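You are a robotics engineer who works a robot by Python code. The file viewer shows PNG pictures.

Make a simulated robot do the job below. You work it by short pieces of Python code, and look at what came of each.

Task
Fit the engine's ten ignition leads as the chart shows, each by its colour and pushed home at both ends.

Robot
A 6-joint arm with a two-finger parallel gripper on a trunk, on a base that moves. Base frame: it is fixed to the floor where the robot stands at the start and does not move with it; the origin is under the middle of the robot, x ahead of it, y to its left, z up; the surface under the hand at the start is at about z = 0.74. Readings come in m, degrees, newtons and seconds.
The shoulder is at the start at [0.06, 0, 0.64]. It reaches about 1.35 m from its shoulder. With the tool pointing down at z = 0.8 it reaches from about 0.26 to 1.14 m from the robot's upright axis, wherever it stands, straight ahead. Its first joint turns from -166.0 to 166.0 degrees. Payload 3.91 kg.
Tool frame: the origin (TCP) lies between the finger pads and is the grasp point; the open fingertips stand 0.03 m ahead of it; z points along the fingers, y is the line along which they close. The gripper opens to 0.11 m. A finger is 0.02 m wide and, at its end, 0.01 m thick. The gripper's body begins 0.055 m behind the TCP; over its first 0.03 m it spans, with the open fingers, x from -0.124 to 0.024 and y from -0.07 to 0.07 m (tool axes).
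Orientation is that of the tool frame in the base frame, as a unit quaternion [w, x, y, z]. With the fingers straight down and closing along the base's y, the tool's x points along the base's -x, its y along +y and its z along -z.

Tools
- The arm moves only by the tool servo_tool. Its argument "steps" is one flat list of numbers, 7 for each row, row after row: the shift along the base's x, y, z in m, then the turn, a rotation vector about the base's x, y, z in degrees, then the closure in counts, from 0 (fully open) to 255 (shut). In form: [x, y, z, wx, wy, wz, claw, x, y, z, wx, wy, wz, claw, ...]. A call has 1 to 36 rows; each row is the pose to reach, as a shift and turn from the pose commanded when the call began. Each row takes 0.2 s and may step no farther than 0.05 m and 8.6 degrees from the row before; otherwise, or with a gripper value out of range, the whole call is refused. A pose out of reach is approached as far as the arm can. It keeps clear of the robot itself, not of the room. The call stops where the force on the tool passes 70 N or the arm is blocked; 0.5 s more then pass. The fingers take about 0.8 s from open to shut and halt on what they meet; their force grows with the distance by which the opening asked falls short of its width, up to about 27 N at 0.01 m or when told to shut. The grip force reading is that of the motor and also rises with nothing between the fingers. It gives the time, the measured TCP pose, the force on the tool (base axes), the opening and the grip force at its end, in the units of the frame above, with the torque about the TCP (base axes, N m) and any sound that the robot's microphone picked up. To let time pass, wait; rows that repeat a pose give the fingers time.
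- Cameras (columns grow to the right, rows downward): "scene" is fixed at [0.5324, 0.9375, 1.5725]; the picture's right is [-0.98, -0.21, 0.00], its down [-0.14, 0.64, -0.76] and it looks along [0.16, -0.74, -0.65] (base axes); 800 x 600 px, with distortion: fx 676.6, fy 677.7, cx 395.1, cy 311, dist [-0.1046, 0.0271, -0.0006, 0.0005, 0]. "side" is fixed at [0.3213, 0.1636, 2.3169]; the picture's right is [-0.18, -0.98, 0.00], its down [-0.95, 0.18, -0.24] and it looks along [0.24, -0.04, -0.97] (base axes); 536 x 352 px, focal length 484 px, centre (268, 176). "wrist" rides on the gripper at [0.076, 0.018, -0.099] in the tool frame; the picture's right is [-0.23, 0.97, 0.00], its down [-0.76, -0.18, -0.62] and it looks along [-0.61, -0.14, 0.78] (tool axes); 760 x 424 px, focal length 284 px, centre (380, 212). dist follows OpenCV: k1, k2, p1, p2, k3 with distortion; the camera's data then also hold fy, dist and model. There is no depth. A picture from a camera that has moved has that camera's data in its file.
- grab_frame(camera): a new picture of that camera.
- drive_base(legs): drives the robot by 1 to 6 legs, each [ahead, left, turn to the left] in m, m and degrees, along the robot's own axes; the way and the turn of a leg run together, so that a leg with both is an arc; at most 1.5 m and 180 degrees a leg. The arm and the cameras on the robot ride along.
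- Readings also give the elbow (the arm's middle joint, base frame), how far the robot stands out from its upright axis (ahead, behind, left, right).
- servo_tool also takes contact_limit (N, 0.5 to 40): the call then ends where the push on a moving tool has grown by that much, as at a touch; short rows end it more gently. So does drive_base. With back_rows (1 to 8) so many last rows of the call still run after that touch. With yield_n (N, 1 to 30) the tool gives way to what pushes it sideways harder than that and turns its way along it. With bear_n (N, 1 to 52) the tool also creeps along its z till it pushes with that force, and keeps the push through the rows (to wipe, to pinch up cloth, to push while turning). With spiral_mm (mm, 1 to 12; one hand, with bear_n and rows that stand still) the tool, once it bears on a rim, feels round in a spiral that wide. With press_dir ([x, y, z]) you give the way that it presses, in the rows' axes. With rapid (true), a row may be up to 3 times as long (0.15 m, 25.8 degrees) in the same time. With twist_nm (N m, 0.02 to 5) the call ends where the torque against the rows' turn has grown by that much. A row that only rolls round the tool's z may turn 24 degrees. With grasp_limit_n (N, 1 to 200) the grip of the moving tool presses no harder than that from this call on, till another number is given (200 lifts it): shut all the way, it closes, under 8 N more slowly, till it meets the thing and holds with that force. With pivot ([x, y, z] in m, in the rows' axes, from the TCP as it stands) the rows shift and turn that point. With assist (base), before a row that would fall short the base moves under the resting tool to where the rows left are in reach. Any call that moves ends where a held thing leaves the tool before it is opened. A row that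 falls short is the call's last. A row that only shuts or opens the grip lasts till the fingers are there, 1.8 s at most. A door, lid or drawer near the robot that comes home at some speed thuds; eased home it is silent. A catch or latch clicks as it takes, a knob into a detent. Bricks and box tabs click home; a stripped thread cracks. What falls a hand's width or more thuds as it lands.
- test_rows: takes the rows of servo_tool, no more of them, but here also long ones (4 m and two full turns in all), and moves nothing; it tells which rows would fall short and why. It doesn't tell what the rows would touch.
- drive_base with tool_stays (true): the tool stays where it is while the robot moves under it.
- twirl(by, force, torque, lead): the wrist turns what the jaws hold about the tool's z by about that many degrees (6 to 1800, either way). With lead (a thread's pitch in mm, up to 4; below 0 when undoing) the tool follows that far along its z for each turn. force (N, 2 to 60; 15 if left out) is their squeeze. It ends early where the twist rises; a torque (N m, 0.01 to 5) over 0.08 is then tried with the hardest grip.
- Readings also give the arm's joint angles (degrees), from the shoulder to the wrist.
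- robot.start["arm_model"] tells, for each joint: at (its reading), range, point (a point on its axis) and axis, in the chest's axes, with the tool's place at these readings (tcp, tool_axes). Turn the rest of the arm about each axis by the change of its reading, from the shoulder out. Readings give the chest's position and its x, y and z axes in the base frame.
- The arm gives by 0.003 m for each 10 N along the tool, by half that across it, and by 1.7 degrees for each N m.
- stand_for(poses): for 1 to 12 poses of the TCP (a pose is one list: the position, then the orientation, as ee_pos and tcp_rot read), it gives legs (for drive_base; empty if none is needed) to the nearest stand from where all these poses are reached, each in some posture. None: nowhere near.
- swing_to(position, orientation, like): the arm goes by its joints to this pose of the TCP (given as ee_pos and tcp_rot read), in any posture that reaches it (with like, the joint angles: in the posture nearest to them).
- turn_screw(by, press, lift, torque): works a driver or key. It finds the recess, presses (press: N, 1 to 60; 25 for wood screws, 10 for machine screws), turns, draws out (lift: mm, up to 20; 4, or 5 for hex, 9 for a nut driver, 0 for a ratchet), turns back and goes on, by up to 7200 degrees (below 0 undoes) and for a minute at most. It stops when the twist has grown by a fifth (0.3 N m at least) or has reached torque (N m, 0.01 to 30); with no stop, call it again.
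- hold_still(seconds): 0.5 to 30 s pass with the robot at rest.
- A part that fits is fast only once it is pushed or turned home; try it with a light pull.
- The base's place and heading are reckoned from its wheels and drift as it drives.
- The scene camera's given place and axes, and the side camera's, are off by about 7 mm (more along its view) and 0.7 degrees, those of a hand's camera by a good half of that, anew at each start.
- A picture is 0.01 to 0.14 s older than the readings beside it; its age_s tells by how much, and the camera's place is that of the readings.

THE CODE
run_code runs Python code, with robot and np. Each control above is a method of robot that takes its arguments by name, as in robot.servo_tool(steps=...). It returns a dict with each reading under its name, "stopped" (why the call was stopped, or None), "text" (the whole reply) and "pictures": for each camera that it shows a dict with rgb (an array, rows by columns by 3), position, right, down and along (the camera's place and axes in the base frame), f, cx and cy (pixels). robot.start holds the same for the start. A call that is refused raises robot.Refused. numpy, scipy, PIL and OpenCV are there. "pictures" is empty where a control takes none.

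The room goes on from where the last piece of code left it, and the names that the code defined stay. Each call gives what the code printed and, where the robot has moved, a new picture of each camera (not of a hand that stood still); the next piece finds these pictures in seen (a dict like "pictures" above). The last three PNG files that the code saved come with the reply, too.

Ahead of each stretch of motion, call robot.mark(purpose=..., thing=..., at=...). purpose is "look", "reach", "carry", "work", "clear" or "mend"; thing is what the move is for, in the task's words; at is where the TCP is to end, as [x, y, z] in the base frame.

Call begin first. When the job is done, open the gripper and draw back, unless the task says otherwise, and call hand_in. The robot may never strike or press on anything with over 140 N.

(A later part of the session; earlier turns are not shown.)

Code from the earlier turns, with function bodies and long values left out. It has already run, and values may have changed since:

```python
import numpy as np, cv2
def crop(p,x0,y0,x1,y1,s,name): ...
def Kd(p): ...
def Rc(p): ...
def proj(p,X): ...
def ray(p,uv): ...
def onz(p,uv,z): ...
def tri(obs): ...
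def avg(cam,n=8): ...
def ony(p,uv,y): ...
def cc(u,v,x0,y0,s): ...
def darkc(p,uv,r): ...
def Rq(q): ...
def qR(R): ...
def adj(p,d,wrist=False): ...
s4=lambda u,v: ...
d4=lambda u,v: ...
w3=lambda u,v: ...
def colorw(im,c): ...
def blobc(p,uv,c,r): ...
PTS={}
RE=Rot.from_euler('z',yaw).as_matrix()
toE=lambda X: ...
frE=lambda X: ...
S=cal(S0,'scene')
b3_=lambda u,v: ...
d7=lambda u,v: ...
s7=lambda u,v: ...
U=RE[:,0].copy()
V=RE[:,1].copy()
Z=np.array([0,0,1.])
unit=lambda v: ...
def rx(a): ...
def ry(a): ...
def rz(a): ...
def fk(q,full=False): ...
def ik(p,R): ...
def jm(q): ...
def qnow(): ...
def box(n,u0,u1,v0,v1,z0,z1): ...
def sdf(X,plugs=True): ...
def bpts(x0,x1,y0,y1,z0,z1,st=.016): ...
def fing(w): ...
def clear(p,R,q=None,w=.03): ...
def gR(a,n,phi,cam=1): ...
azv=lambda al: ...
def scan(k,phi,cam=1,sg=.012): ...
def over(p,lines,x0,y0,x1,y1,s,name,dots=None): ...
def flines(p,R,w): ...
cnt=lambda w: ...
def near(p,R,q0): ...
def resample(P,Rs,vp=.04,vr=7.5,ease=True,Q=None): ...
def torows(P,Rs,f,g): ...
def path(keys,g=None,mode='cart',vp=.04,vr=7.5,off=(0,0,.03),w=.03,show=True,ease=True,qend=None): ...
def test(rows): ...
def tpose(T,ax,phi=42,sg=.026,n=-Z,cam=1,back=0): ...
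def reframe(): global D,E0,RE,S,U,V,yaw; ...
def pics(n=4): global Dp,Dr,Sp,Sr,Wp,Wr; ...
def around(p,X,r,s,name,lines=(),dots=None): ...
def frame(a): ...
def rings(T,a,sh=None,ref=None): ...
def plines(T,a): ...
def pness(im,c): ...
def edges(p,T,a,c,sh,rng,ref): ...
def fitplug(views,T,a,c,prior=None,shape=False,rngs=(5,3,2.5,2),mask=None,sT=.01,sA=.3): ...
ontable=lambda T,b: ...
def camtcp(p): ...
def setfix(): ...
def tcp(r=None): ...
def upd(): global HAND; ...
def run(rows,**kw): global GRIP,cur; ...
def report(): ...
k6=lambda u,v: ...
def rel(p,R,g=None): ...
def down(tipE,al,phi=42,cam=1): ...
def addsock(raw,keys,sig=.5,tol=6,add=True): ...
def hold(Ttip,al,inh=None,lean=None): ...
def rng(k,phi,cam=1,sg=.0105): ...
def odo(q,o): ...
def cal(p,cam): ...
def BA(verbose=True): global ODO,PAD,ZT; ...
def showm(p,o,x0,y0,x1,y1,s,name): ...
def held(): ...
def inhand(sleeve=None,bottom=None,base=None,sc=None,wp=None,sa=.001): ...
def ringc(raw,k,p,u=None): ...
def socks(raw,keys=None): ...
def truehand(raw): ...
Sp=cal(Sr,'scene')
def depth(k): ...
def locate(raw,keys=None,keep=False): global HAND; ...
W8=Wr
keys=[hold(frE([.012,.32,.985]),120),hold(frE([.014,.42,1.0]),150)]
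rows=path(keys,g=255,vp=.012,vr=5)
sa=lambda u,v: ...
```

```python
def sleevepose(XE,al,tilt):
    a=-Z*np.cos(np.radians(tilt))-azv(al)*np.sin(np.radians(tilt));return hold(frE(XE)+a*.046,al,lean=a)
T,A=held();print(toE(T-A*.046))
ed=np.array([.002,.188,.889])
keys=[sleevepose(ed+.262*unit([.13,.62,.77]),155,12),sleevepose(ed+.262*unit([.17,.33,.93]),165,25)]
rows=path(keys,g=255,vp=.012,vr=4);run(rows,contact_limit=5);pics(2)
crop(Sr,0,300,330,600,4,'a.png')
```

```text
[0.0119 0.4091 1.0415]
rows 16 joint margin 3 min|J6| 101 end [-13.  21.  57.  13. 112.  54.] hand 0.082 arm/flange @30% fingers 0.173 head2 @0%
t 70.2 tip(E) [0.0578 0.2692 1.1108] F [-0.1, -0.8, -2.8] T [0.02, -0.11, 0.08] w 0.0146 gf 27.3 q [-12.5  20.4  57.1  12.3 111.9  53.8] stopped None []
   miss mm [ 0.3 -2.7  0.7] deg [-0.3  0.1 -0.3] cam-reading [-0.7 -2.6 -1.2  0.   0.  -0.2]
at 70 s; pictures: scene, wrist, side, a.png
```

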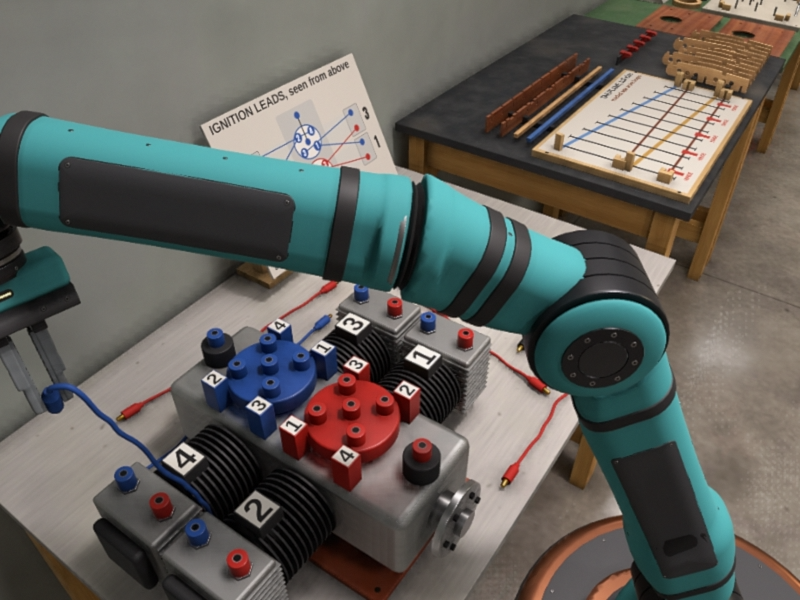

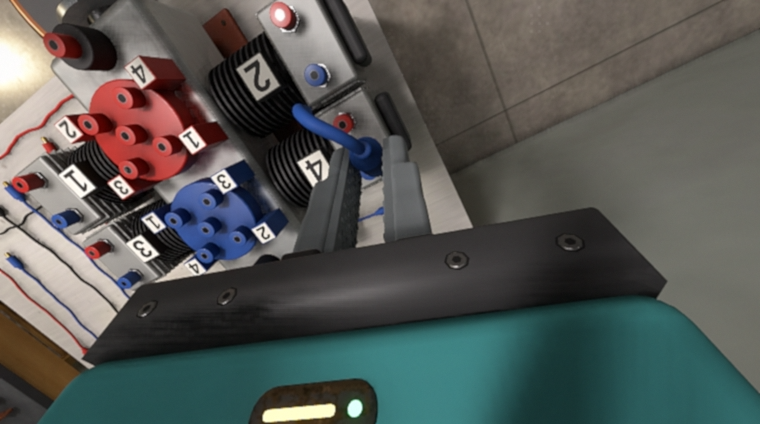

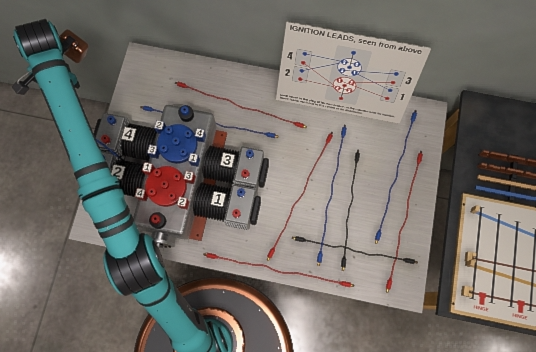

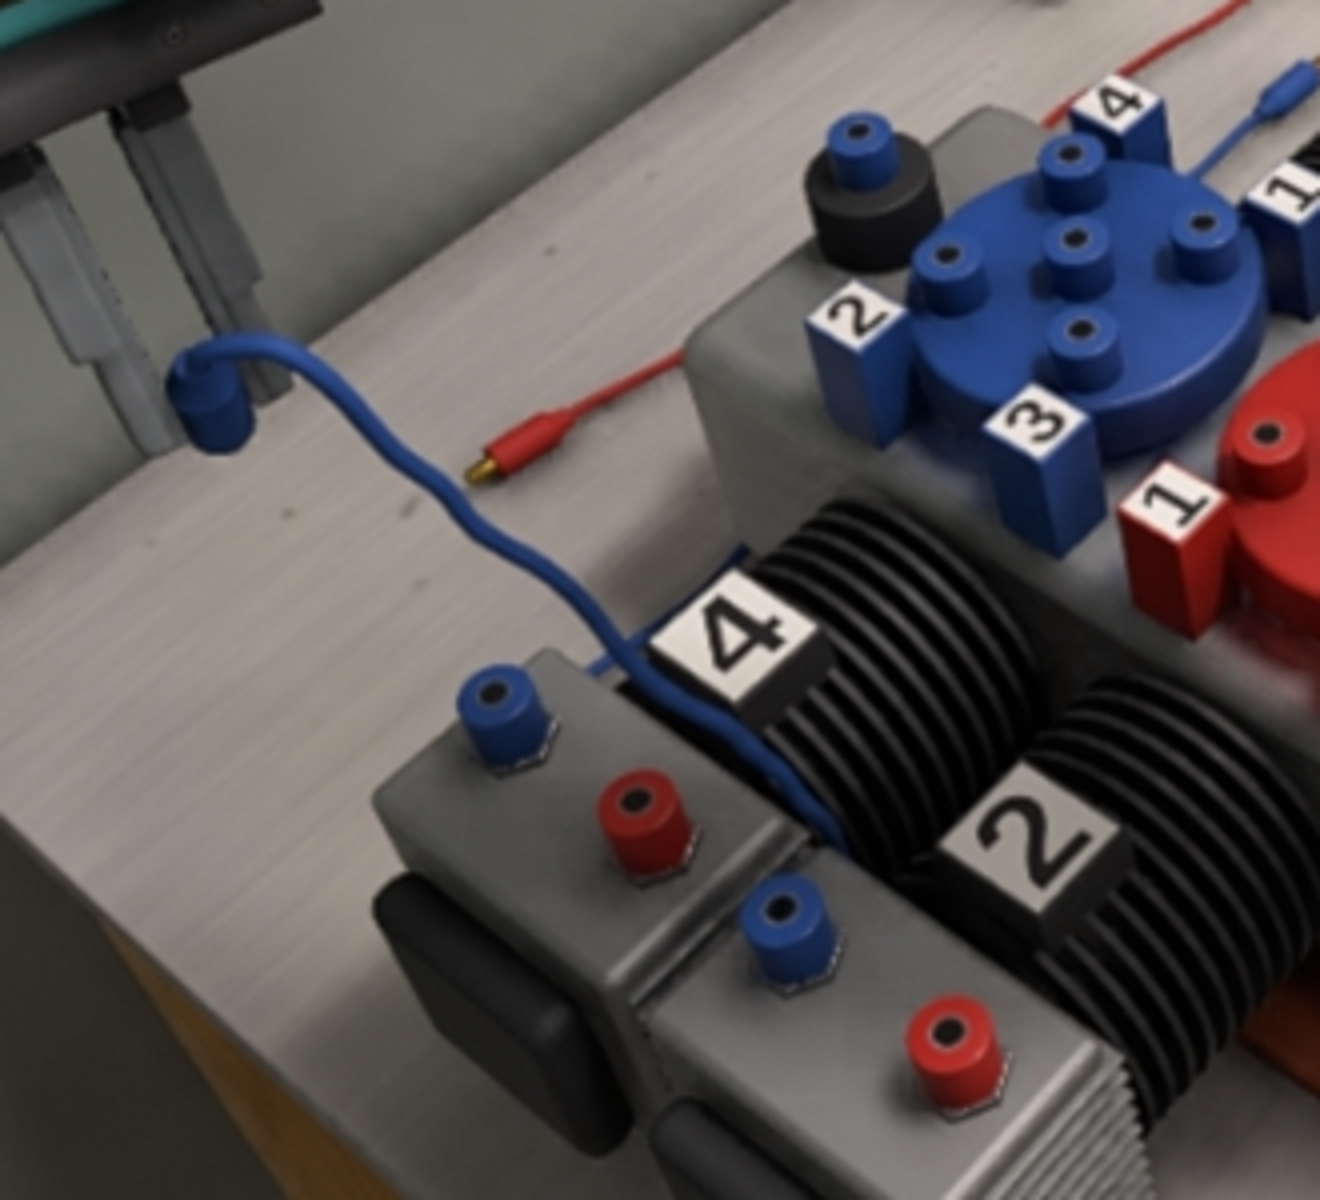

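```python
keys=[sleevepose([.028,.20,1.142],130,12),sleevepose([.02,.105,1.13],95,0)]
rows=path(keys,g=255,vp=.012,vr=5);run(rows,contact_limit=5);pics(6)
crop(Sr,100,250,400,600,3,'a.png')
im=Wr['rgb'].astype(float)/255;crop((im**.55*255).astype(np.uint8),290,40,450,200,7,'b.png')
```

```text
rows 18 joint margin 3 min|J6| 84 end [ 8. -2. 91. 40. 84. 98.] hand 0.104 arm/flange @0% fingers 0.165 post @100%
t 78.4 tip(E) [0.0206 0.1063 1.1068] F [1.3, 0.5, -1.1] T [-0.06, 0.03, -0.04] w 0.0146 gf 27.0 q [ 7.8 -2.  91.1 39.7 84.4 97.5] stopped None []
   miss mm [1.1 1.  1.3] deg [-0.2 -0.1  0.2] cam-reading [ 0.8 -0.3 -1.5  0.1 -0.1 -0.1]
at 79 s; pictures: scene, wrist, side, a.png, b.png
```

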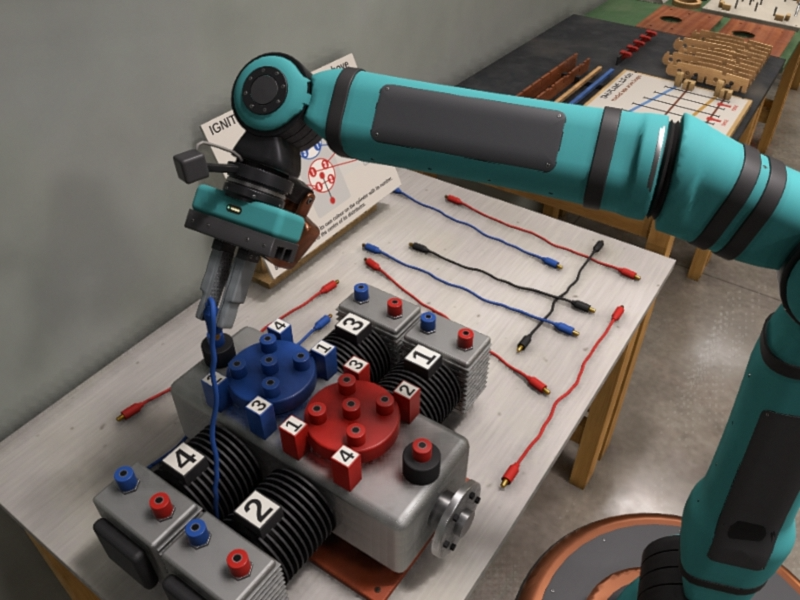

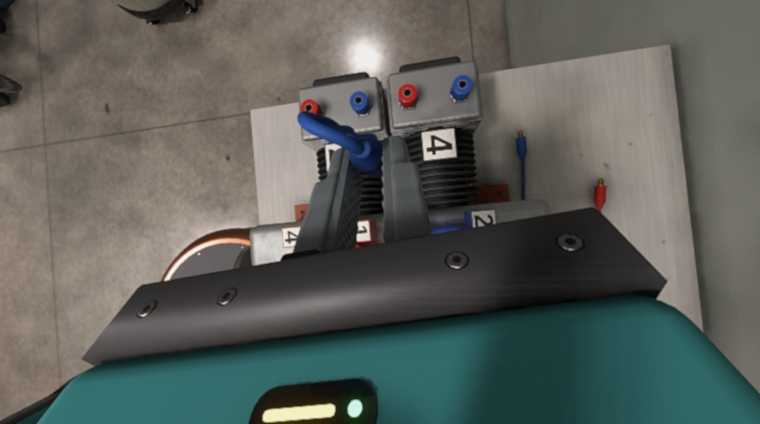

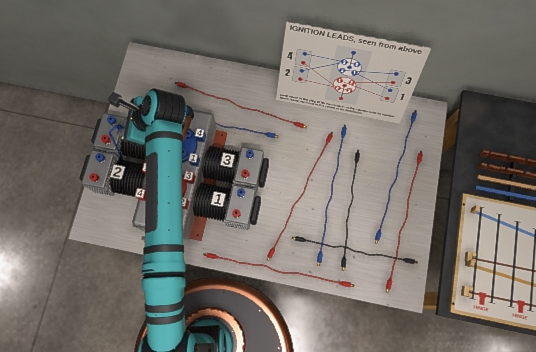

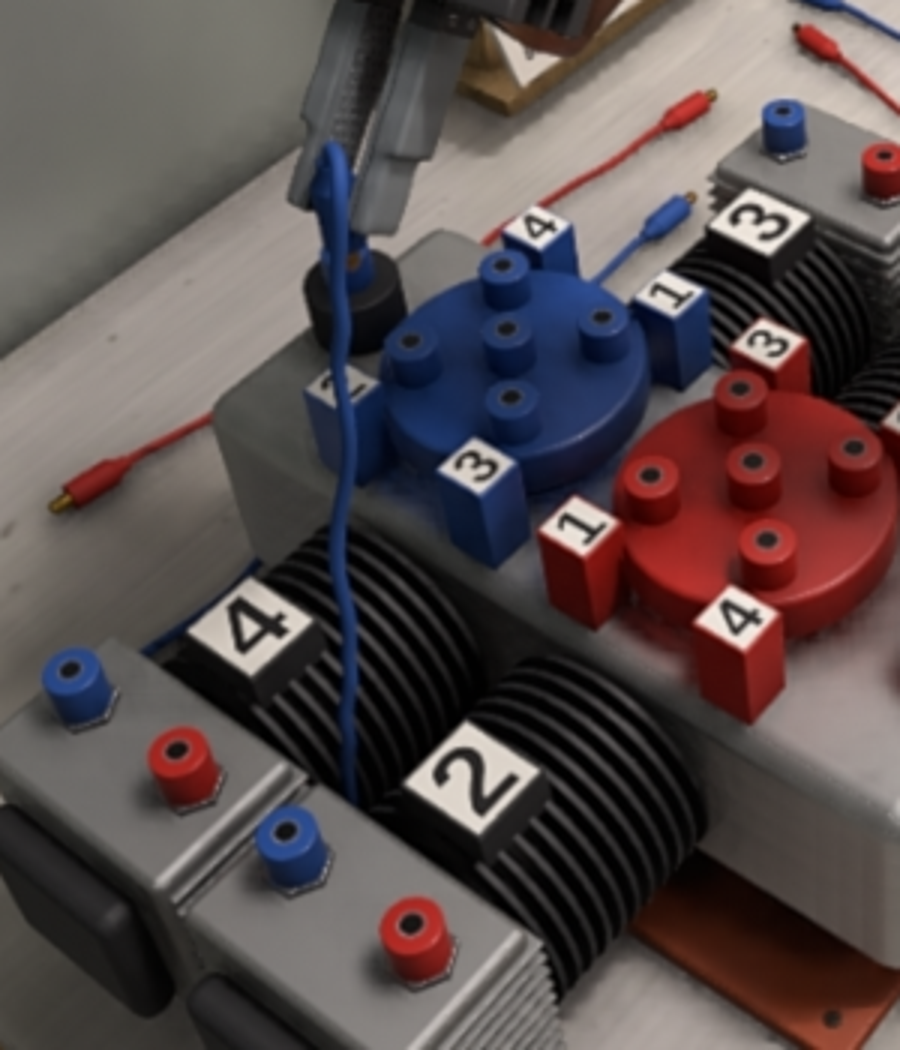

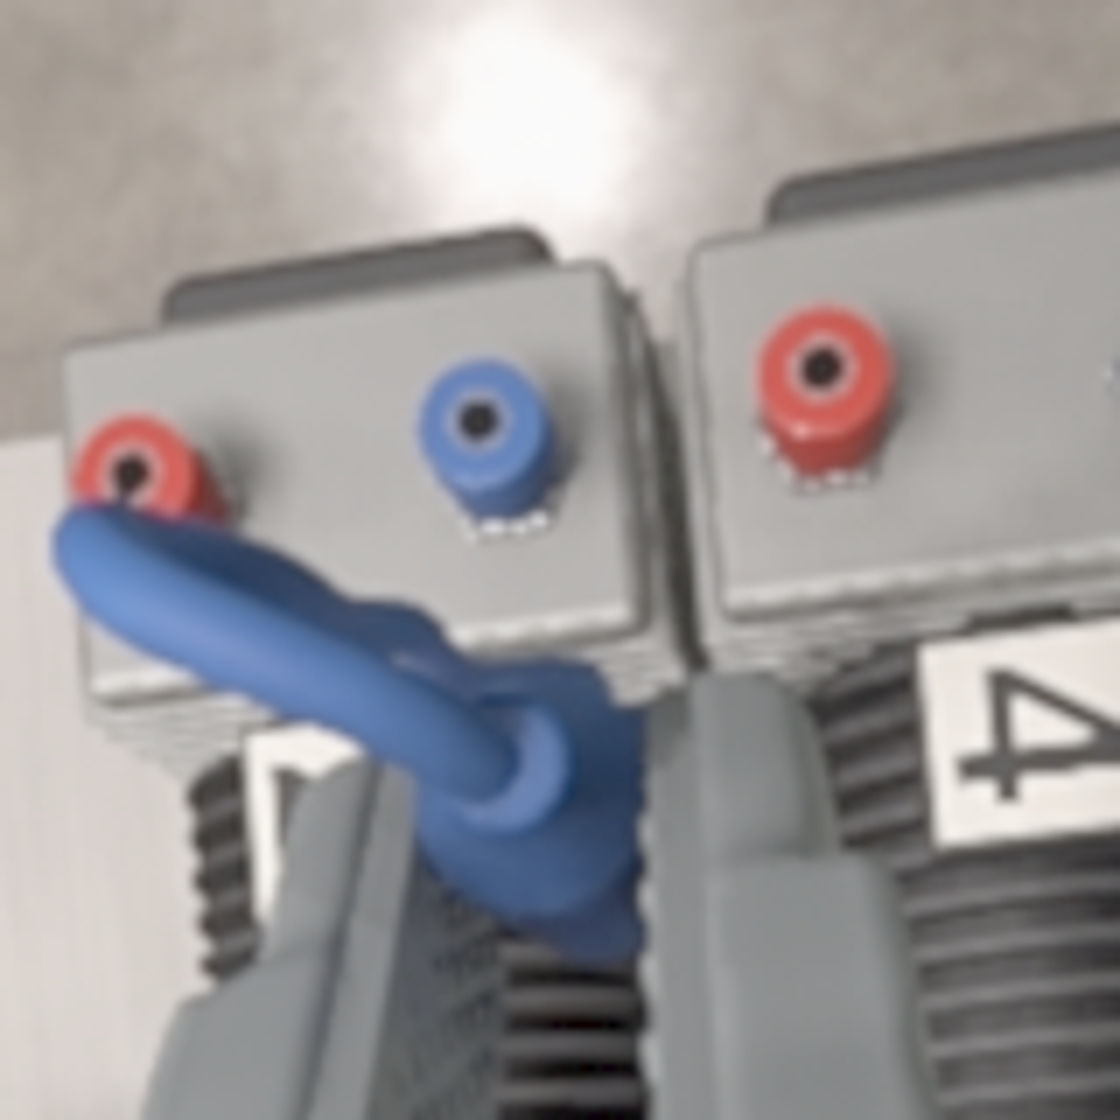

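```python
jp=np.array([.01,.19,.78])
keys=[sleevepose(jp+.364*unit([.01,-.42,.9]),92,0),sleevepose(jp+.372*unit([0,-.6,.8]),90,0),sleevepose(jp+.42*unit([0,-.6,.8]),90,0)]
rows=path(keys,g=255,vp=.008,vr=5);run(rows,contact_limit=6);pics(6)
crop(Sr,100,250,400,600,3,'a.png')
im=Wr['rgb'].astype(float)/255;crop((im**.55*255).astype(np.uint8),280,0,440,160,7,'b.png')
```

```text
rows 27 joint margin 24 min|J6| 84 end [25. -6. 97. 40. 91. 87.] hand 0.125 copper/r3 @77% fingers 0.102 B1 @75%
t 86.6 tip(E) [ 0.0091 -0.0484  1.0618] F [2.0, 3.9, -6.4] T [-0.22, 0.06, -0.01] w 0.0146 gf 27.3 q [ 23.7  -6.3 100.2  40.3  87.9  86.5] stopped stopped in row 24: the force on the tool changed by as much as was asked; the commanded pose now lies on the row's line, as far along as the tool got ["stopped in row 24: the force on the tool changed by as much as was asked; the commanded pose now lies on the row's line, as far along as the tool got"]
   miss mm [  4.4  12.8 -29.7] deg [0.1 0.  0. ] cam-reading [-0.6  0.2 -0.5  0.2 -0.1 -0. ]
at 90 s; pictures: scene, wrist, side, a.png, b.png
```

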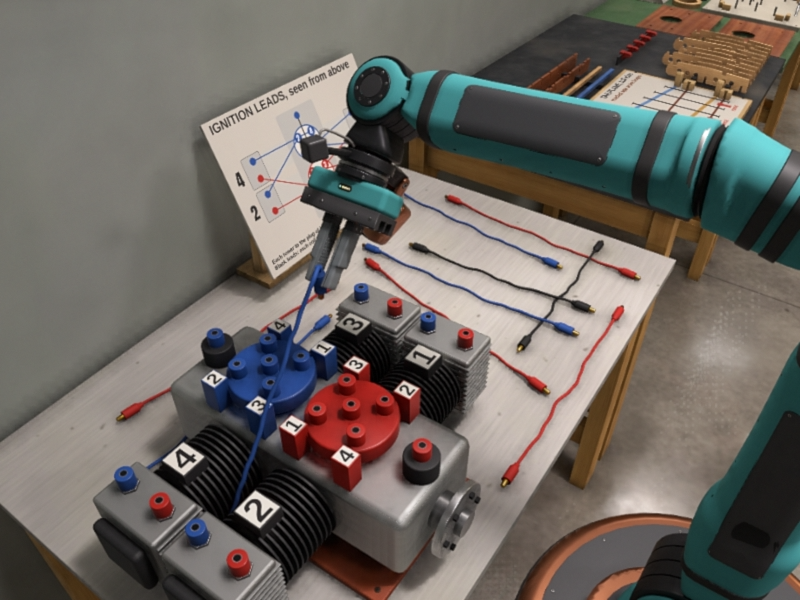

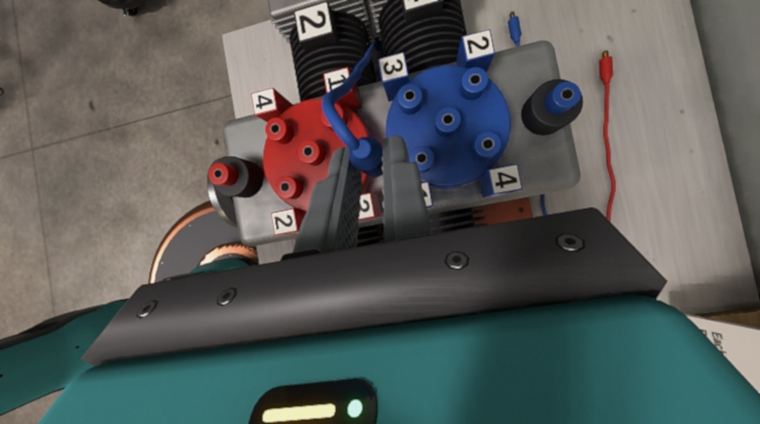

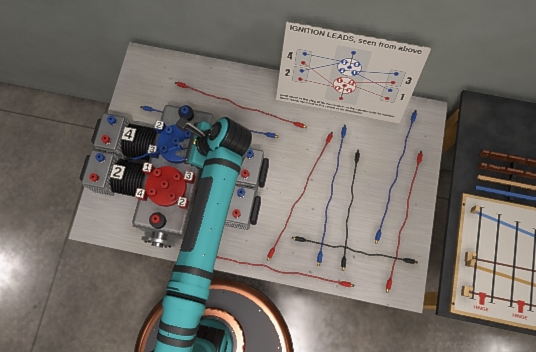

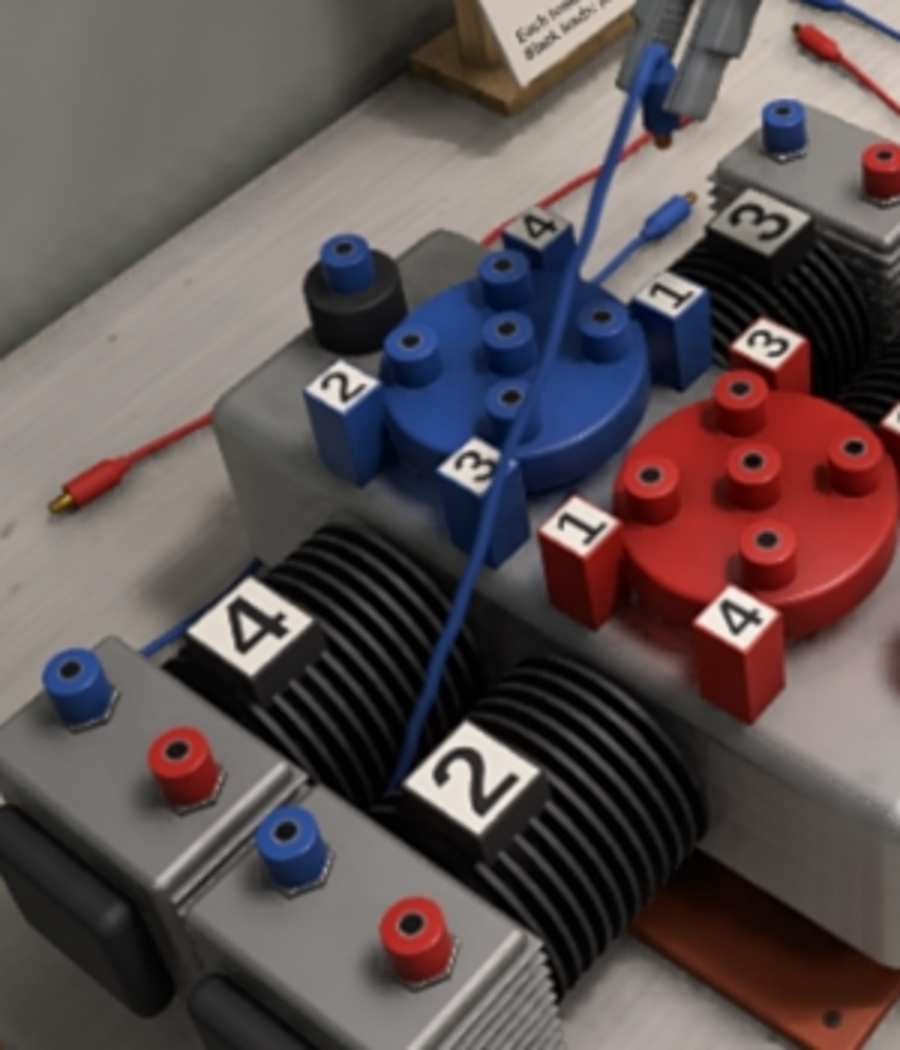

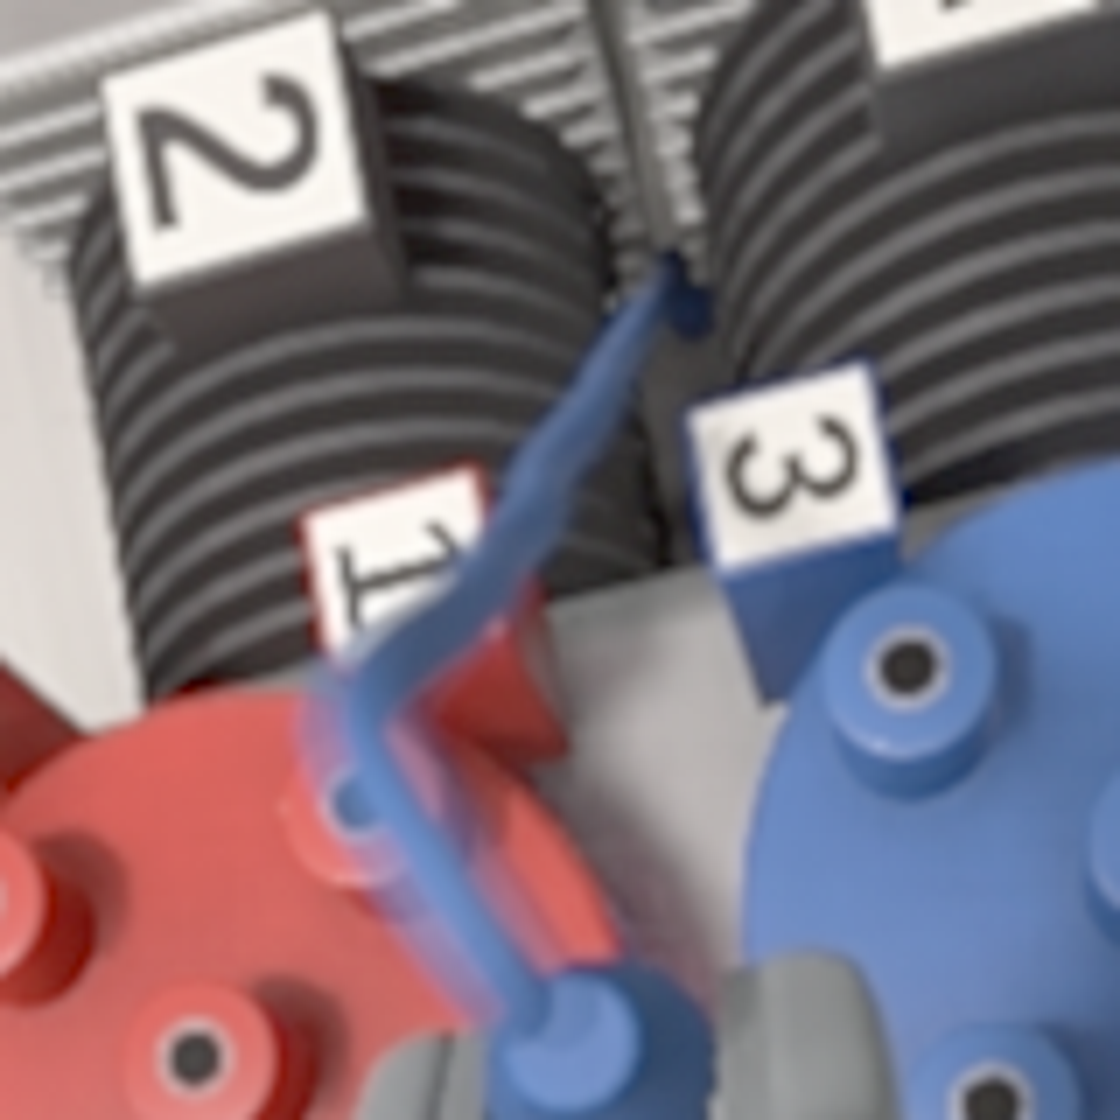

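```python
W9=Wr;locate(W9,keep=True);Wp9=cal(W9,'wrist')
p,R=tcp();d=RE@unit([0,.6,-.8])
run([rel(p+d*s,R) for s in(.005,.010,.012)]);pics(8);locate(Wr);Wp=cal(Wr,'wrist')
def onv(p,uv,v):
    o,r=ray(p,uv);return toE(o+r*(v-toE(o)[1])/(r@V))
def onu(p,uv,u):
    o,r=ray(p,uv);return toE(o+r*(u-toE(o)[0])/(r@U))
for v in(.175,.185,.19,.2):print(v,onv(Wp9,cc(670,265,280,0,7),v),onv(Wp9,cc(690,315,280,0,7),v))
print('head1 corner',onv(S,s7(960,735),-.192),onv(S,s7(945,1072),-.19))
print('barrel',onv(S,s7(918,930),-.185),onv(S,s7(775,1135),-.16))
im=Wr['rgb'].astype(float)/255;crop((im**.5*255).astype(np.uint8),345,0,415,80,14,'b.png')
im=Dr['rgb'].astype(float)/255;crop((im**.6*255).astype(np.uint8),100,135,170,180,16,'a.png')
```

```text
{'B4': [-0.7, -0.6], 'B2': [-0.6, -0.6], 'BC': [-0.6, -0.6], 'B1': [-0.6, -0.6], 'B3': [-0.5, -0.5], 'Bcoil': [-0.3, -0.6], 'RC': [-0.7, -0.7], 'R2': [-0.7, -0.7], 'R4': [-0.6, -0.7], 'Rcoil': [-0.5, -0.9]}
pose fix mm [ 0.3 -0.7 -0.1] res px 0.17
t 94.6 tip(E) [ 0.0094 -0.0434  1.0551] F [0.9, 0.3, 0.0] T [0.0, -0.01, 0.0] w 0.0146 gf 27.3 q [ 23.1  -6.3 101.   40.7  87.   86.3] stopped None []
   miss mm [-0.9 -1.6  2.8] deg [ 0.4 -0.1  0.1] cam-reading [ 0.5 -1.3 -1.3  0.   0.  -0.1]
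{'B4': [-0.6, 0.4], 'B2': [-0.6, 0.5], 'BC': [-0.5, 0.5], 'B3': [-0.4, 0.5], 'Bcoil': [-0.4, 0.5], 'RC': [-0.5, 0.4], 'R2': [-0.6, 0.4], 'R4': [-0.5, 0.4], 'Rcoil': [-0.5, 0.2]}
pose fix mm [ 0.5  0.  -0.1] res px 0.12
0.175 [0.0106 0.175  0.8169] [0.012  0.175  0.7995]
0.185 [0.0099 0.185  0.8018] [0.0113 0.185  0.7837]
0.19 [0.0095 0.19   0.7942] [0.0109 0.19   0.7758]
0.2 [0.0088 0.2    0.7791] [0.0102 0.2    0.76  ]
head1 corner [-0.125  -0.192   0.8858] [-0.1301 -0.19    0.7882]
barrel [-0.123  -0.185   0.8331] [-0.1059 -0.16    0.7806]
at 95 s; pictures: scene, wrist, side, b.png, a.png
```

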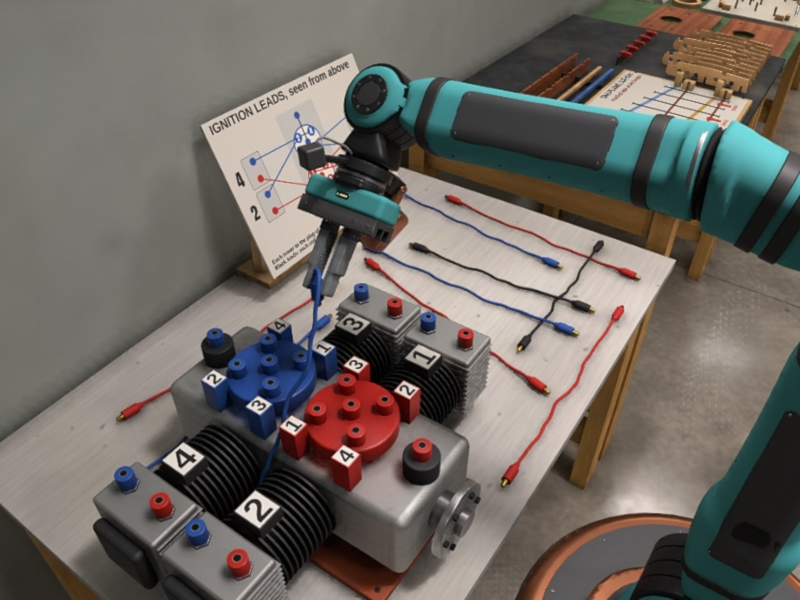

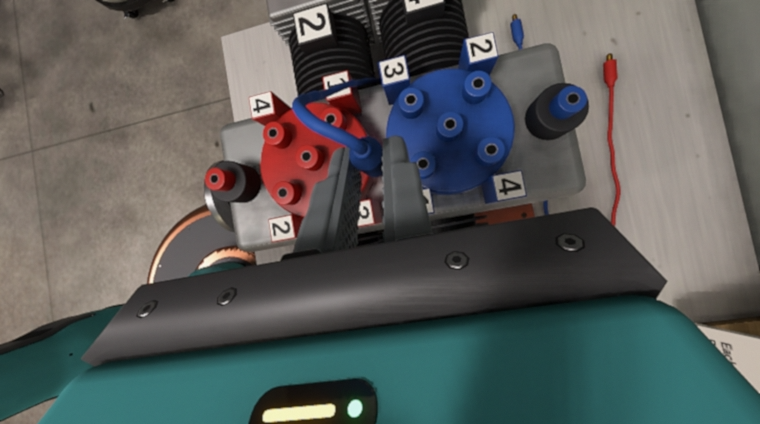

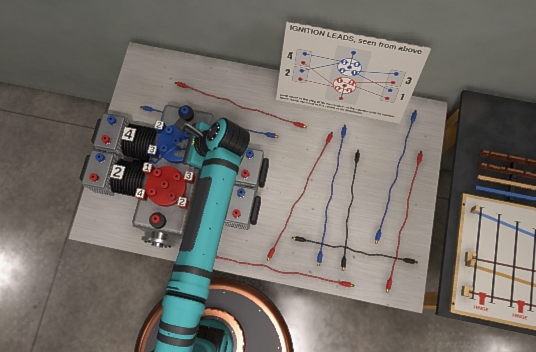

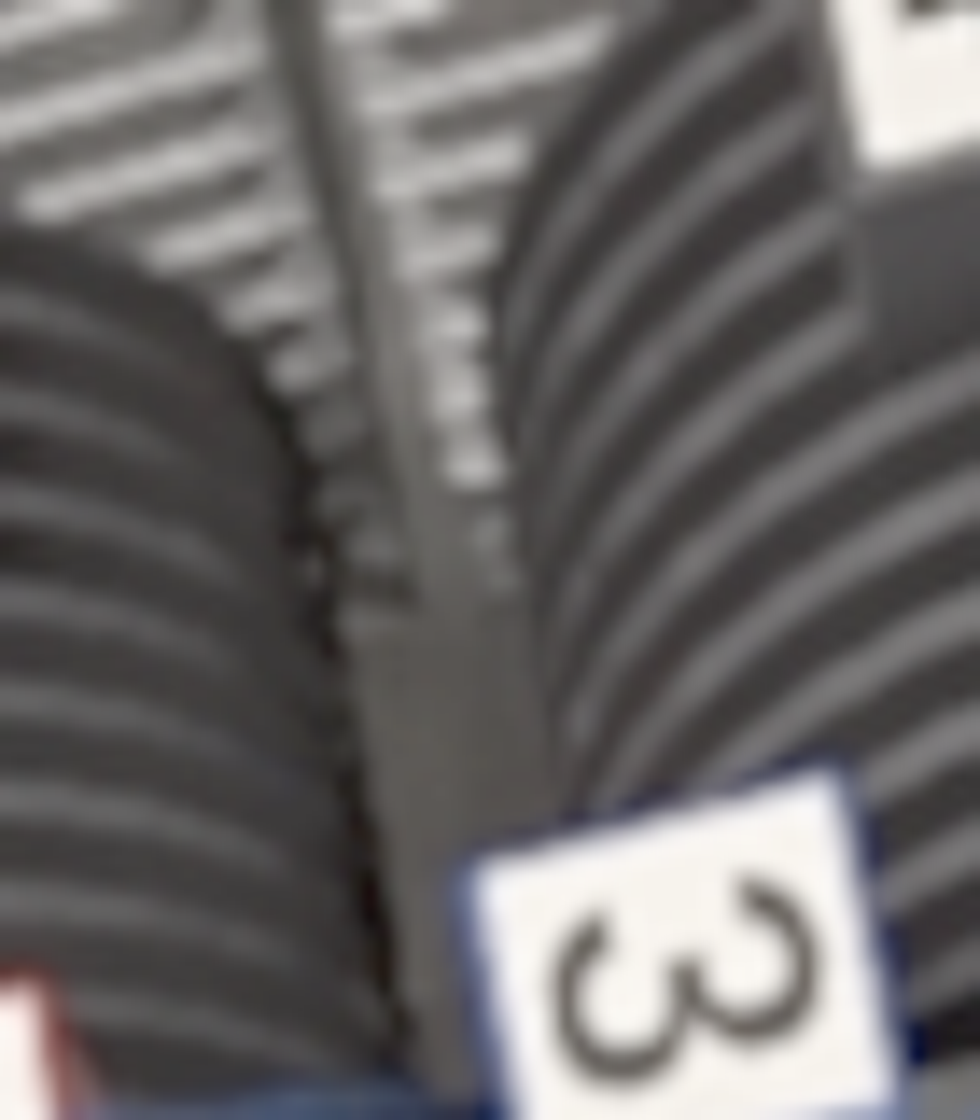

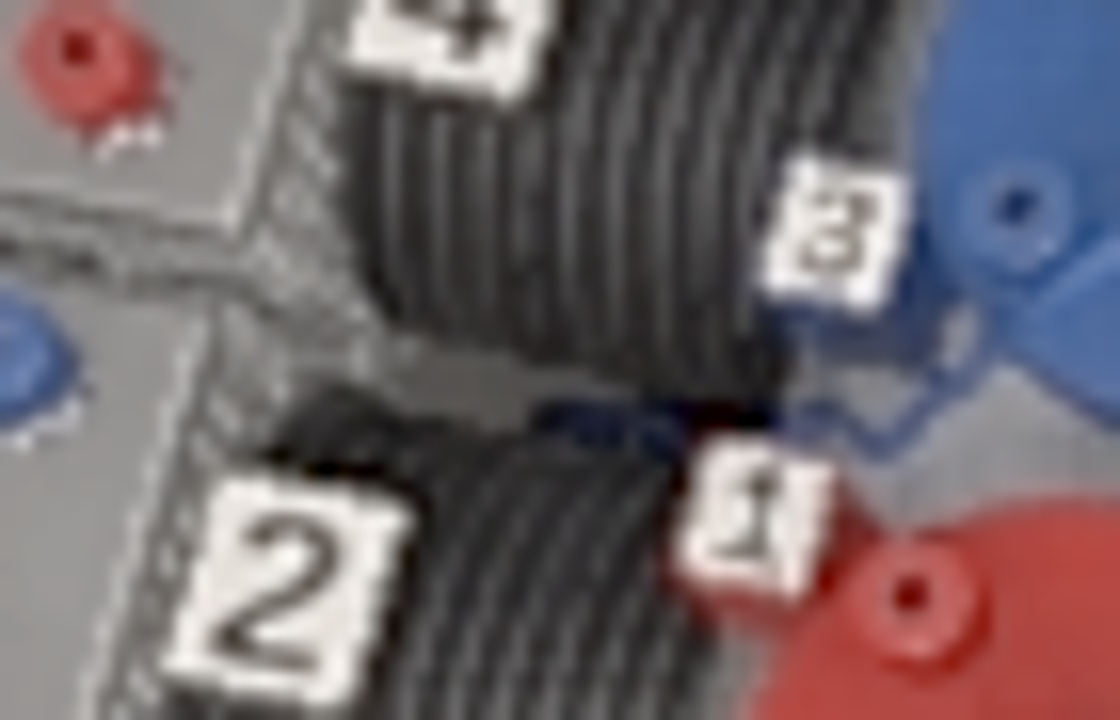

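```python
keys=[sleevepose([.012,.03,1.105],90,0),sleevepose([.012,.075,1.15],90,0),sleevepose([.012,.085,1.21],90,0)]
rows=path(keys,g=255,vp=.01,vr=5);run(rows,contact_limit=4);pics(2)
crop(Sr,100,200,400,600,3,'a.png')
```

```text
rows 22 joint margin 26 min|J6| 83 end [  9.  -3.  84.  39.  89. 106.] hand 0.124 copper/r3 @0% fingers 0.105 B1 @0%
t 103.4 tip(E) [0.0132 0.0864 1.1837] F [0.7, -1.4, -3.1] T [-0.09, -0.05, -0.02] w 0.0146 gf 26.7 q [  9.3  -3.3  84.2  38.8  88.6 105.6] stopped None []
   miss mm [ 1.7  0.9 -1.7] deg [-0.2 -0.   0.2] cam-reading [ 1.4 -1.  -0.1  0.  -0.1 -0. ]
at 103 s; pictures: scene, wrist, side, a.png
```

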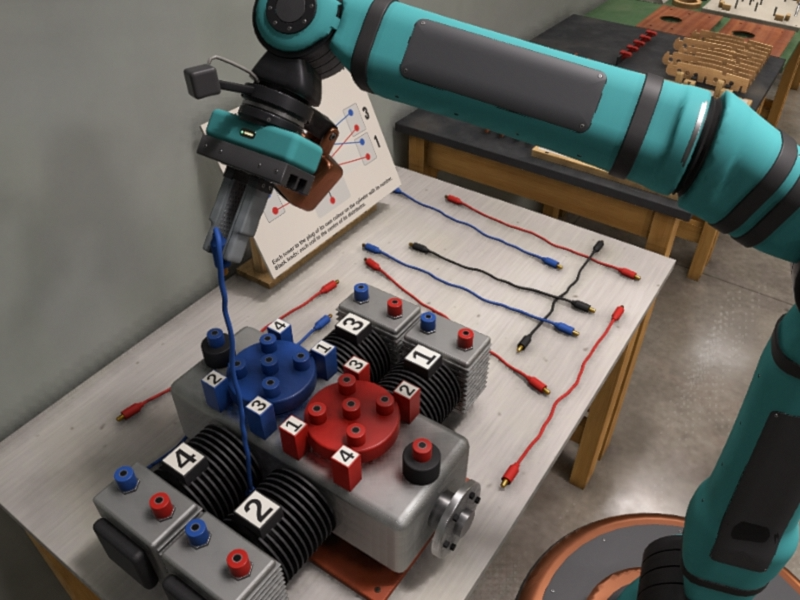

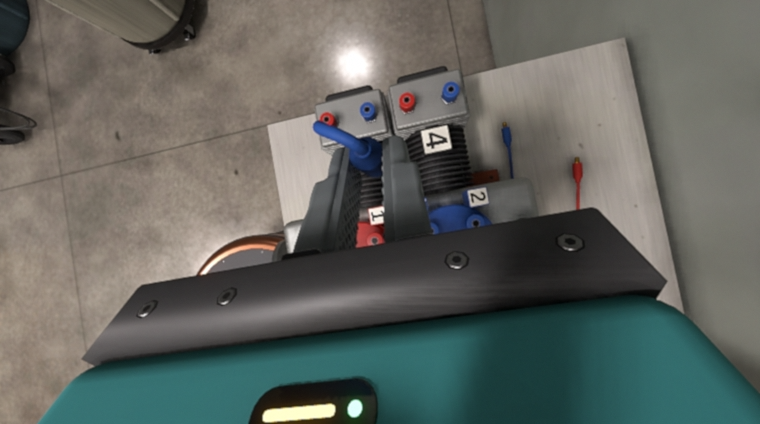

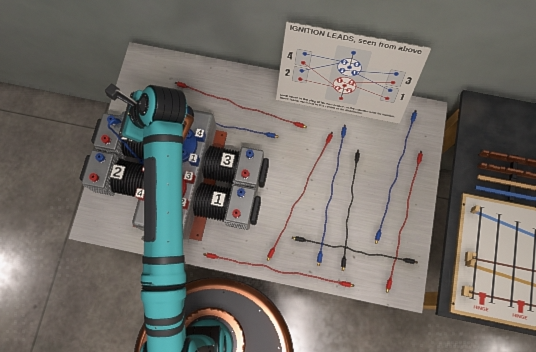

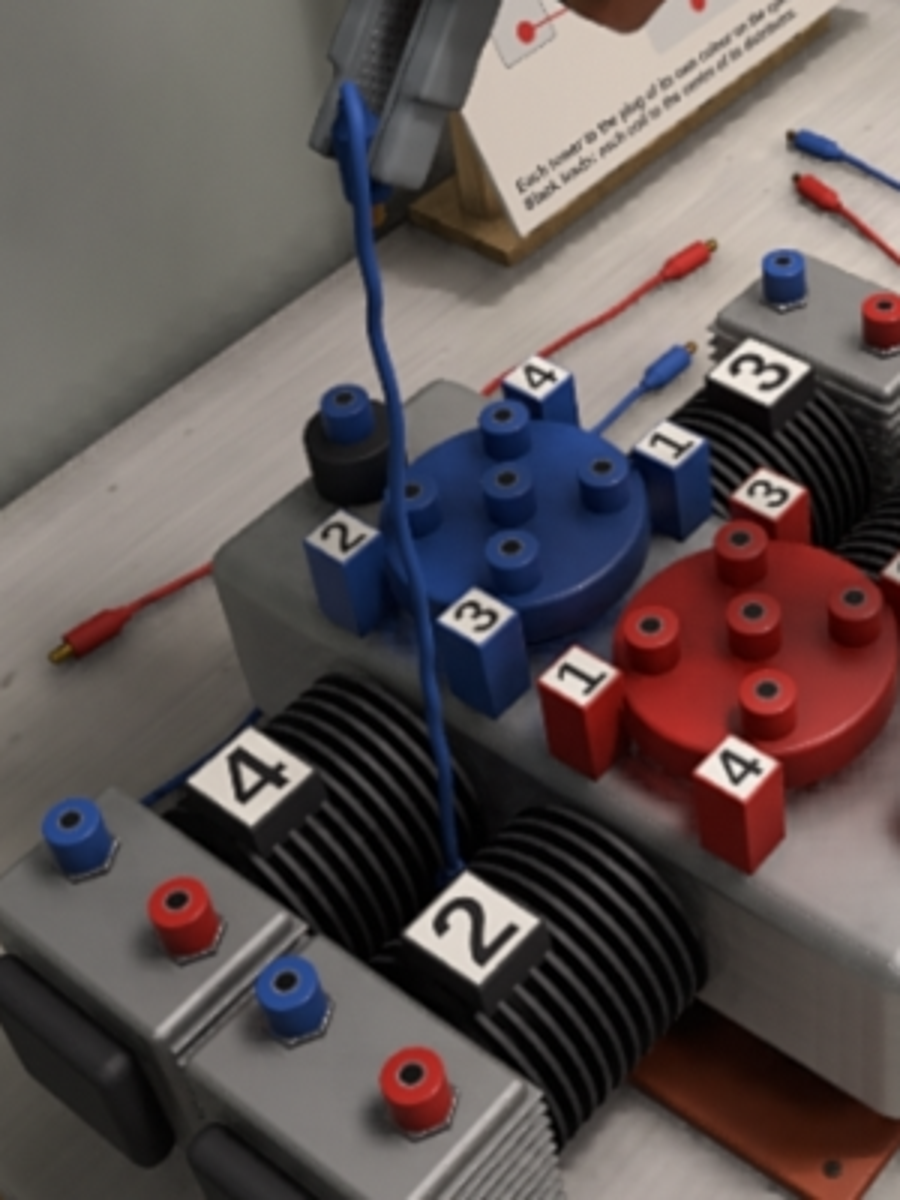

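```python
p,R=tcp()
run([rel(p+Z*h+V*h*.3,R) for h in(.004,.008,.012,.016,.021,.027,.034,.042,.05)],contact_limit=7);pics(1)
crop(Sr,100,150,400,600,3,'a.png')
```

```text
t 106.8 tip(E) [0.0118 0.1029 1.2335] F [-0.6, 0.4, 0.5] T [-0.01, -0.02, 0.01] w 0.0146 gf 26.3 q [  7.8  -1.5  76.8  38.6  92.  110.3] stopped None []
   miss mm [-0.7  1.8 -0.3] deg [ 0.2  0.1 -0.1] cam-reading [ 0.9  1.  -1.1  0.3 -0.1 -0.1]
at 107 s; pictures: scene, wrist, side, a.png
```

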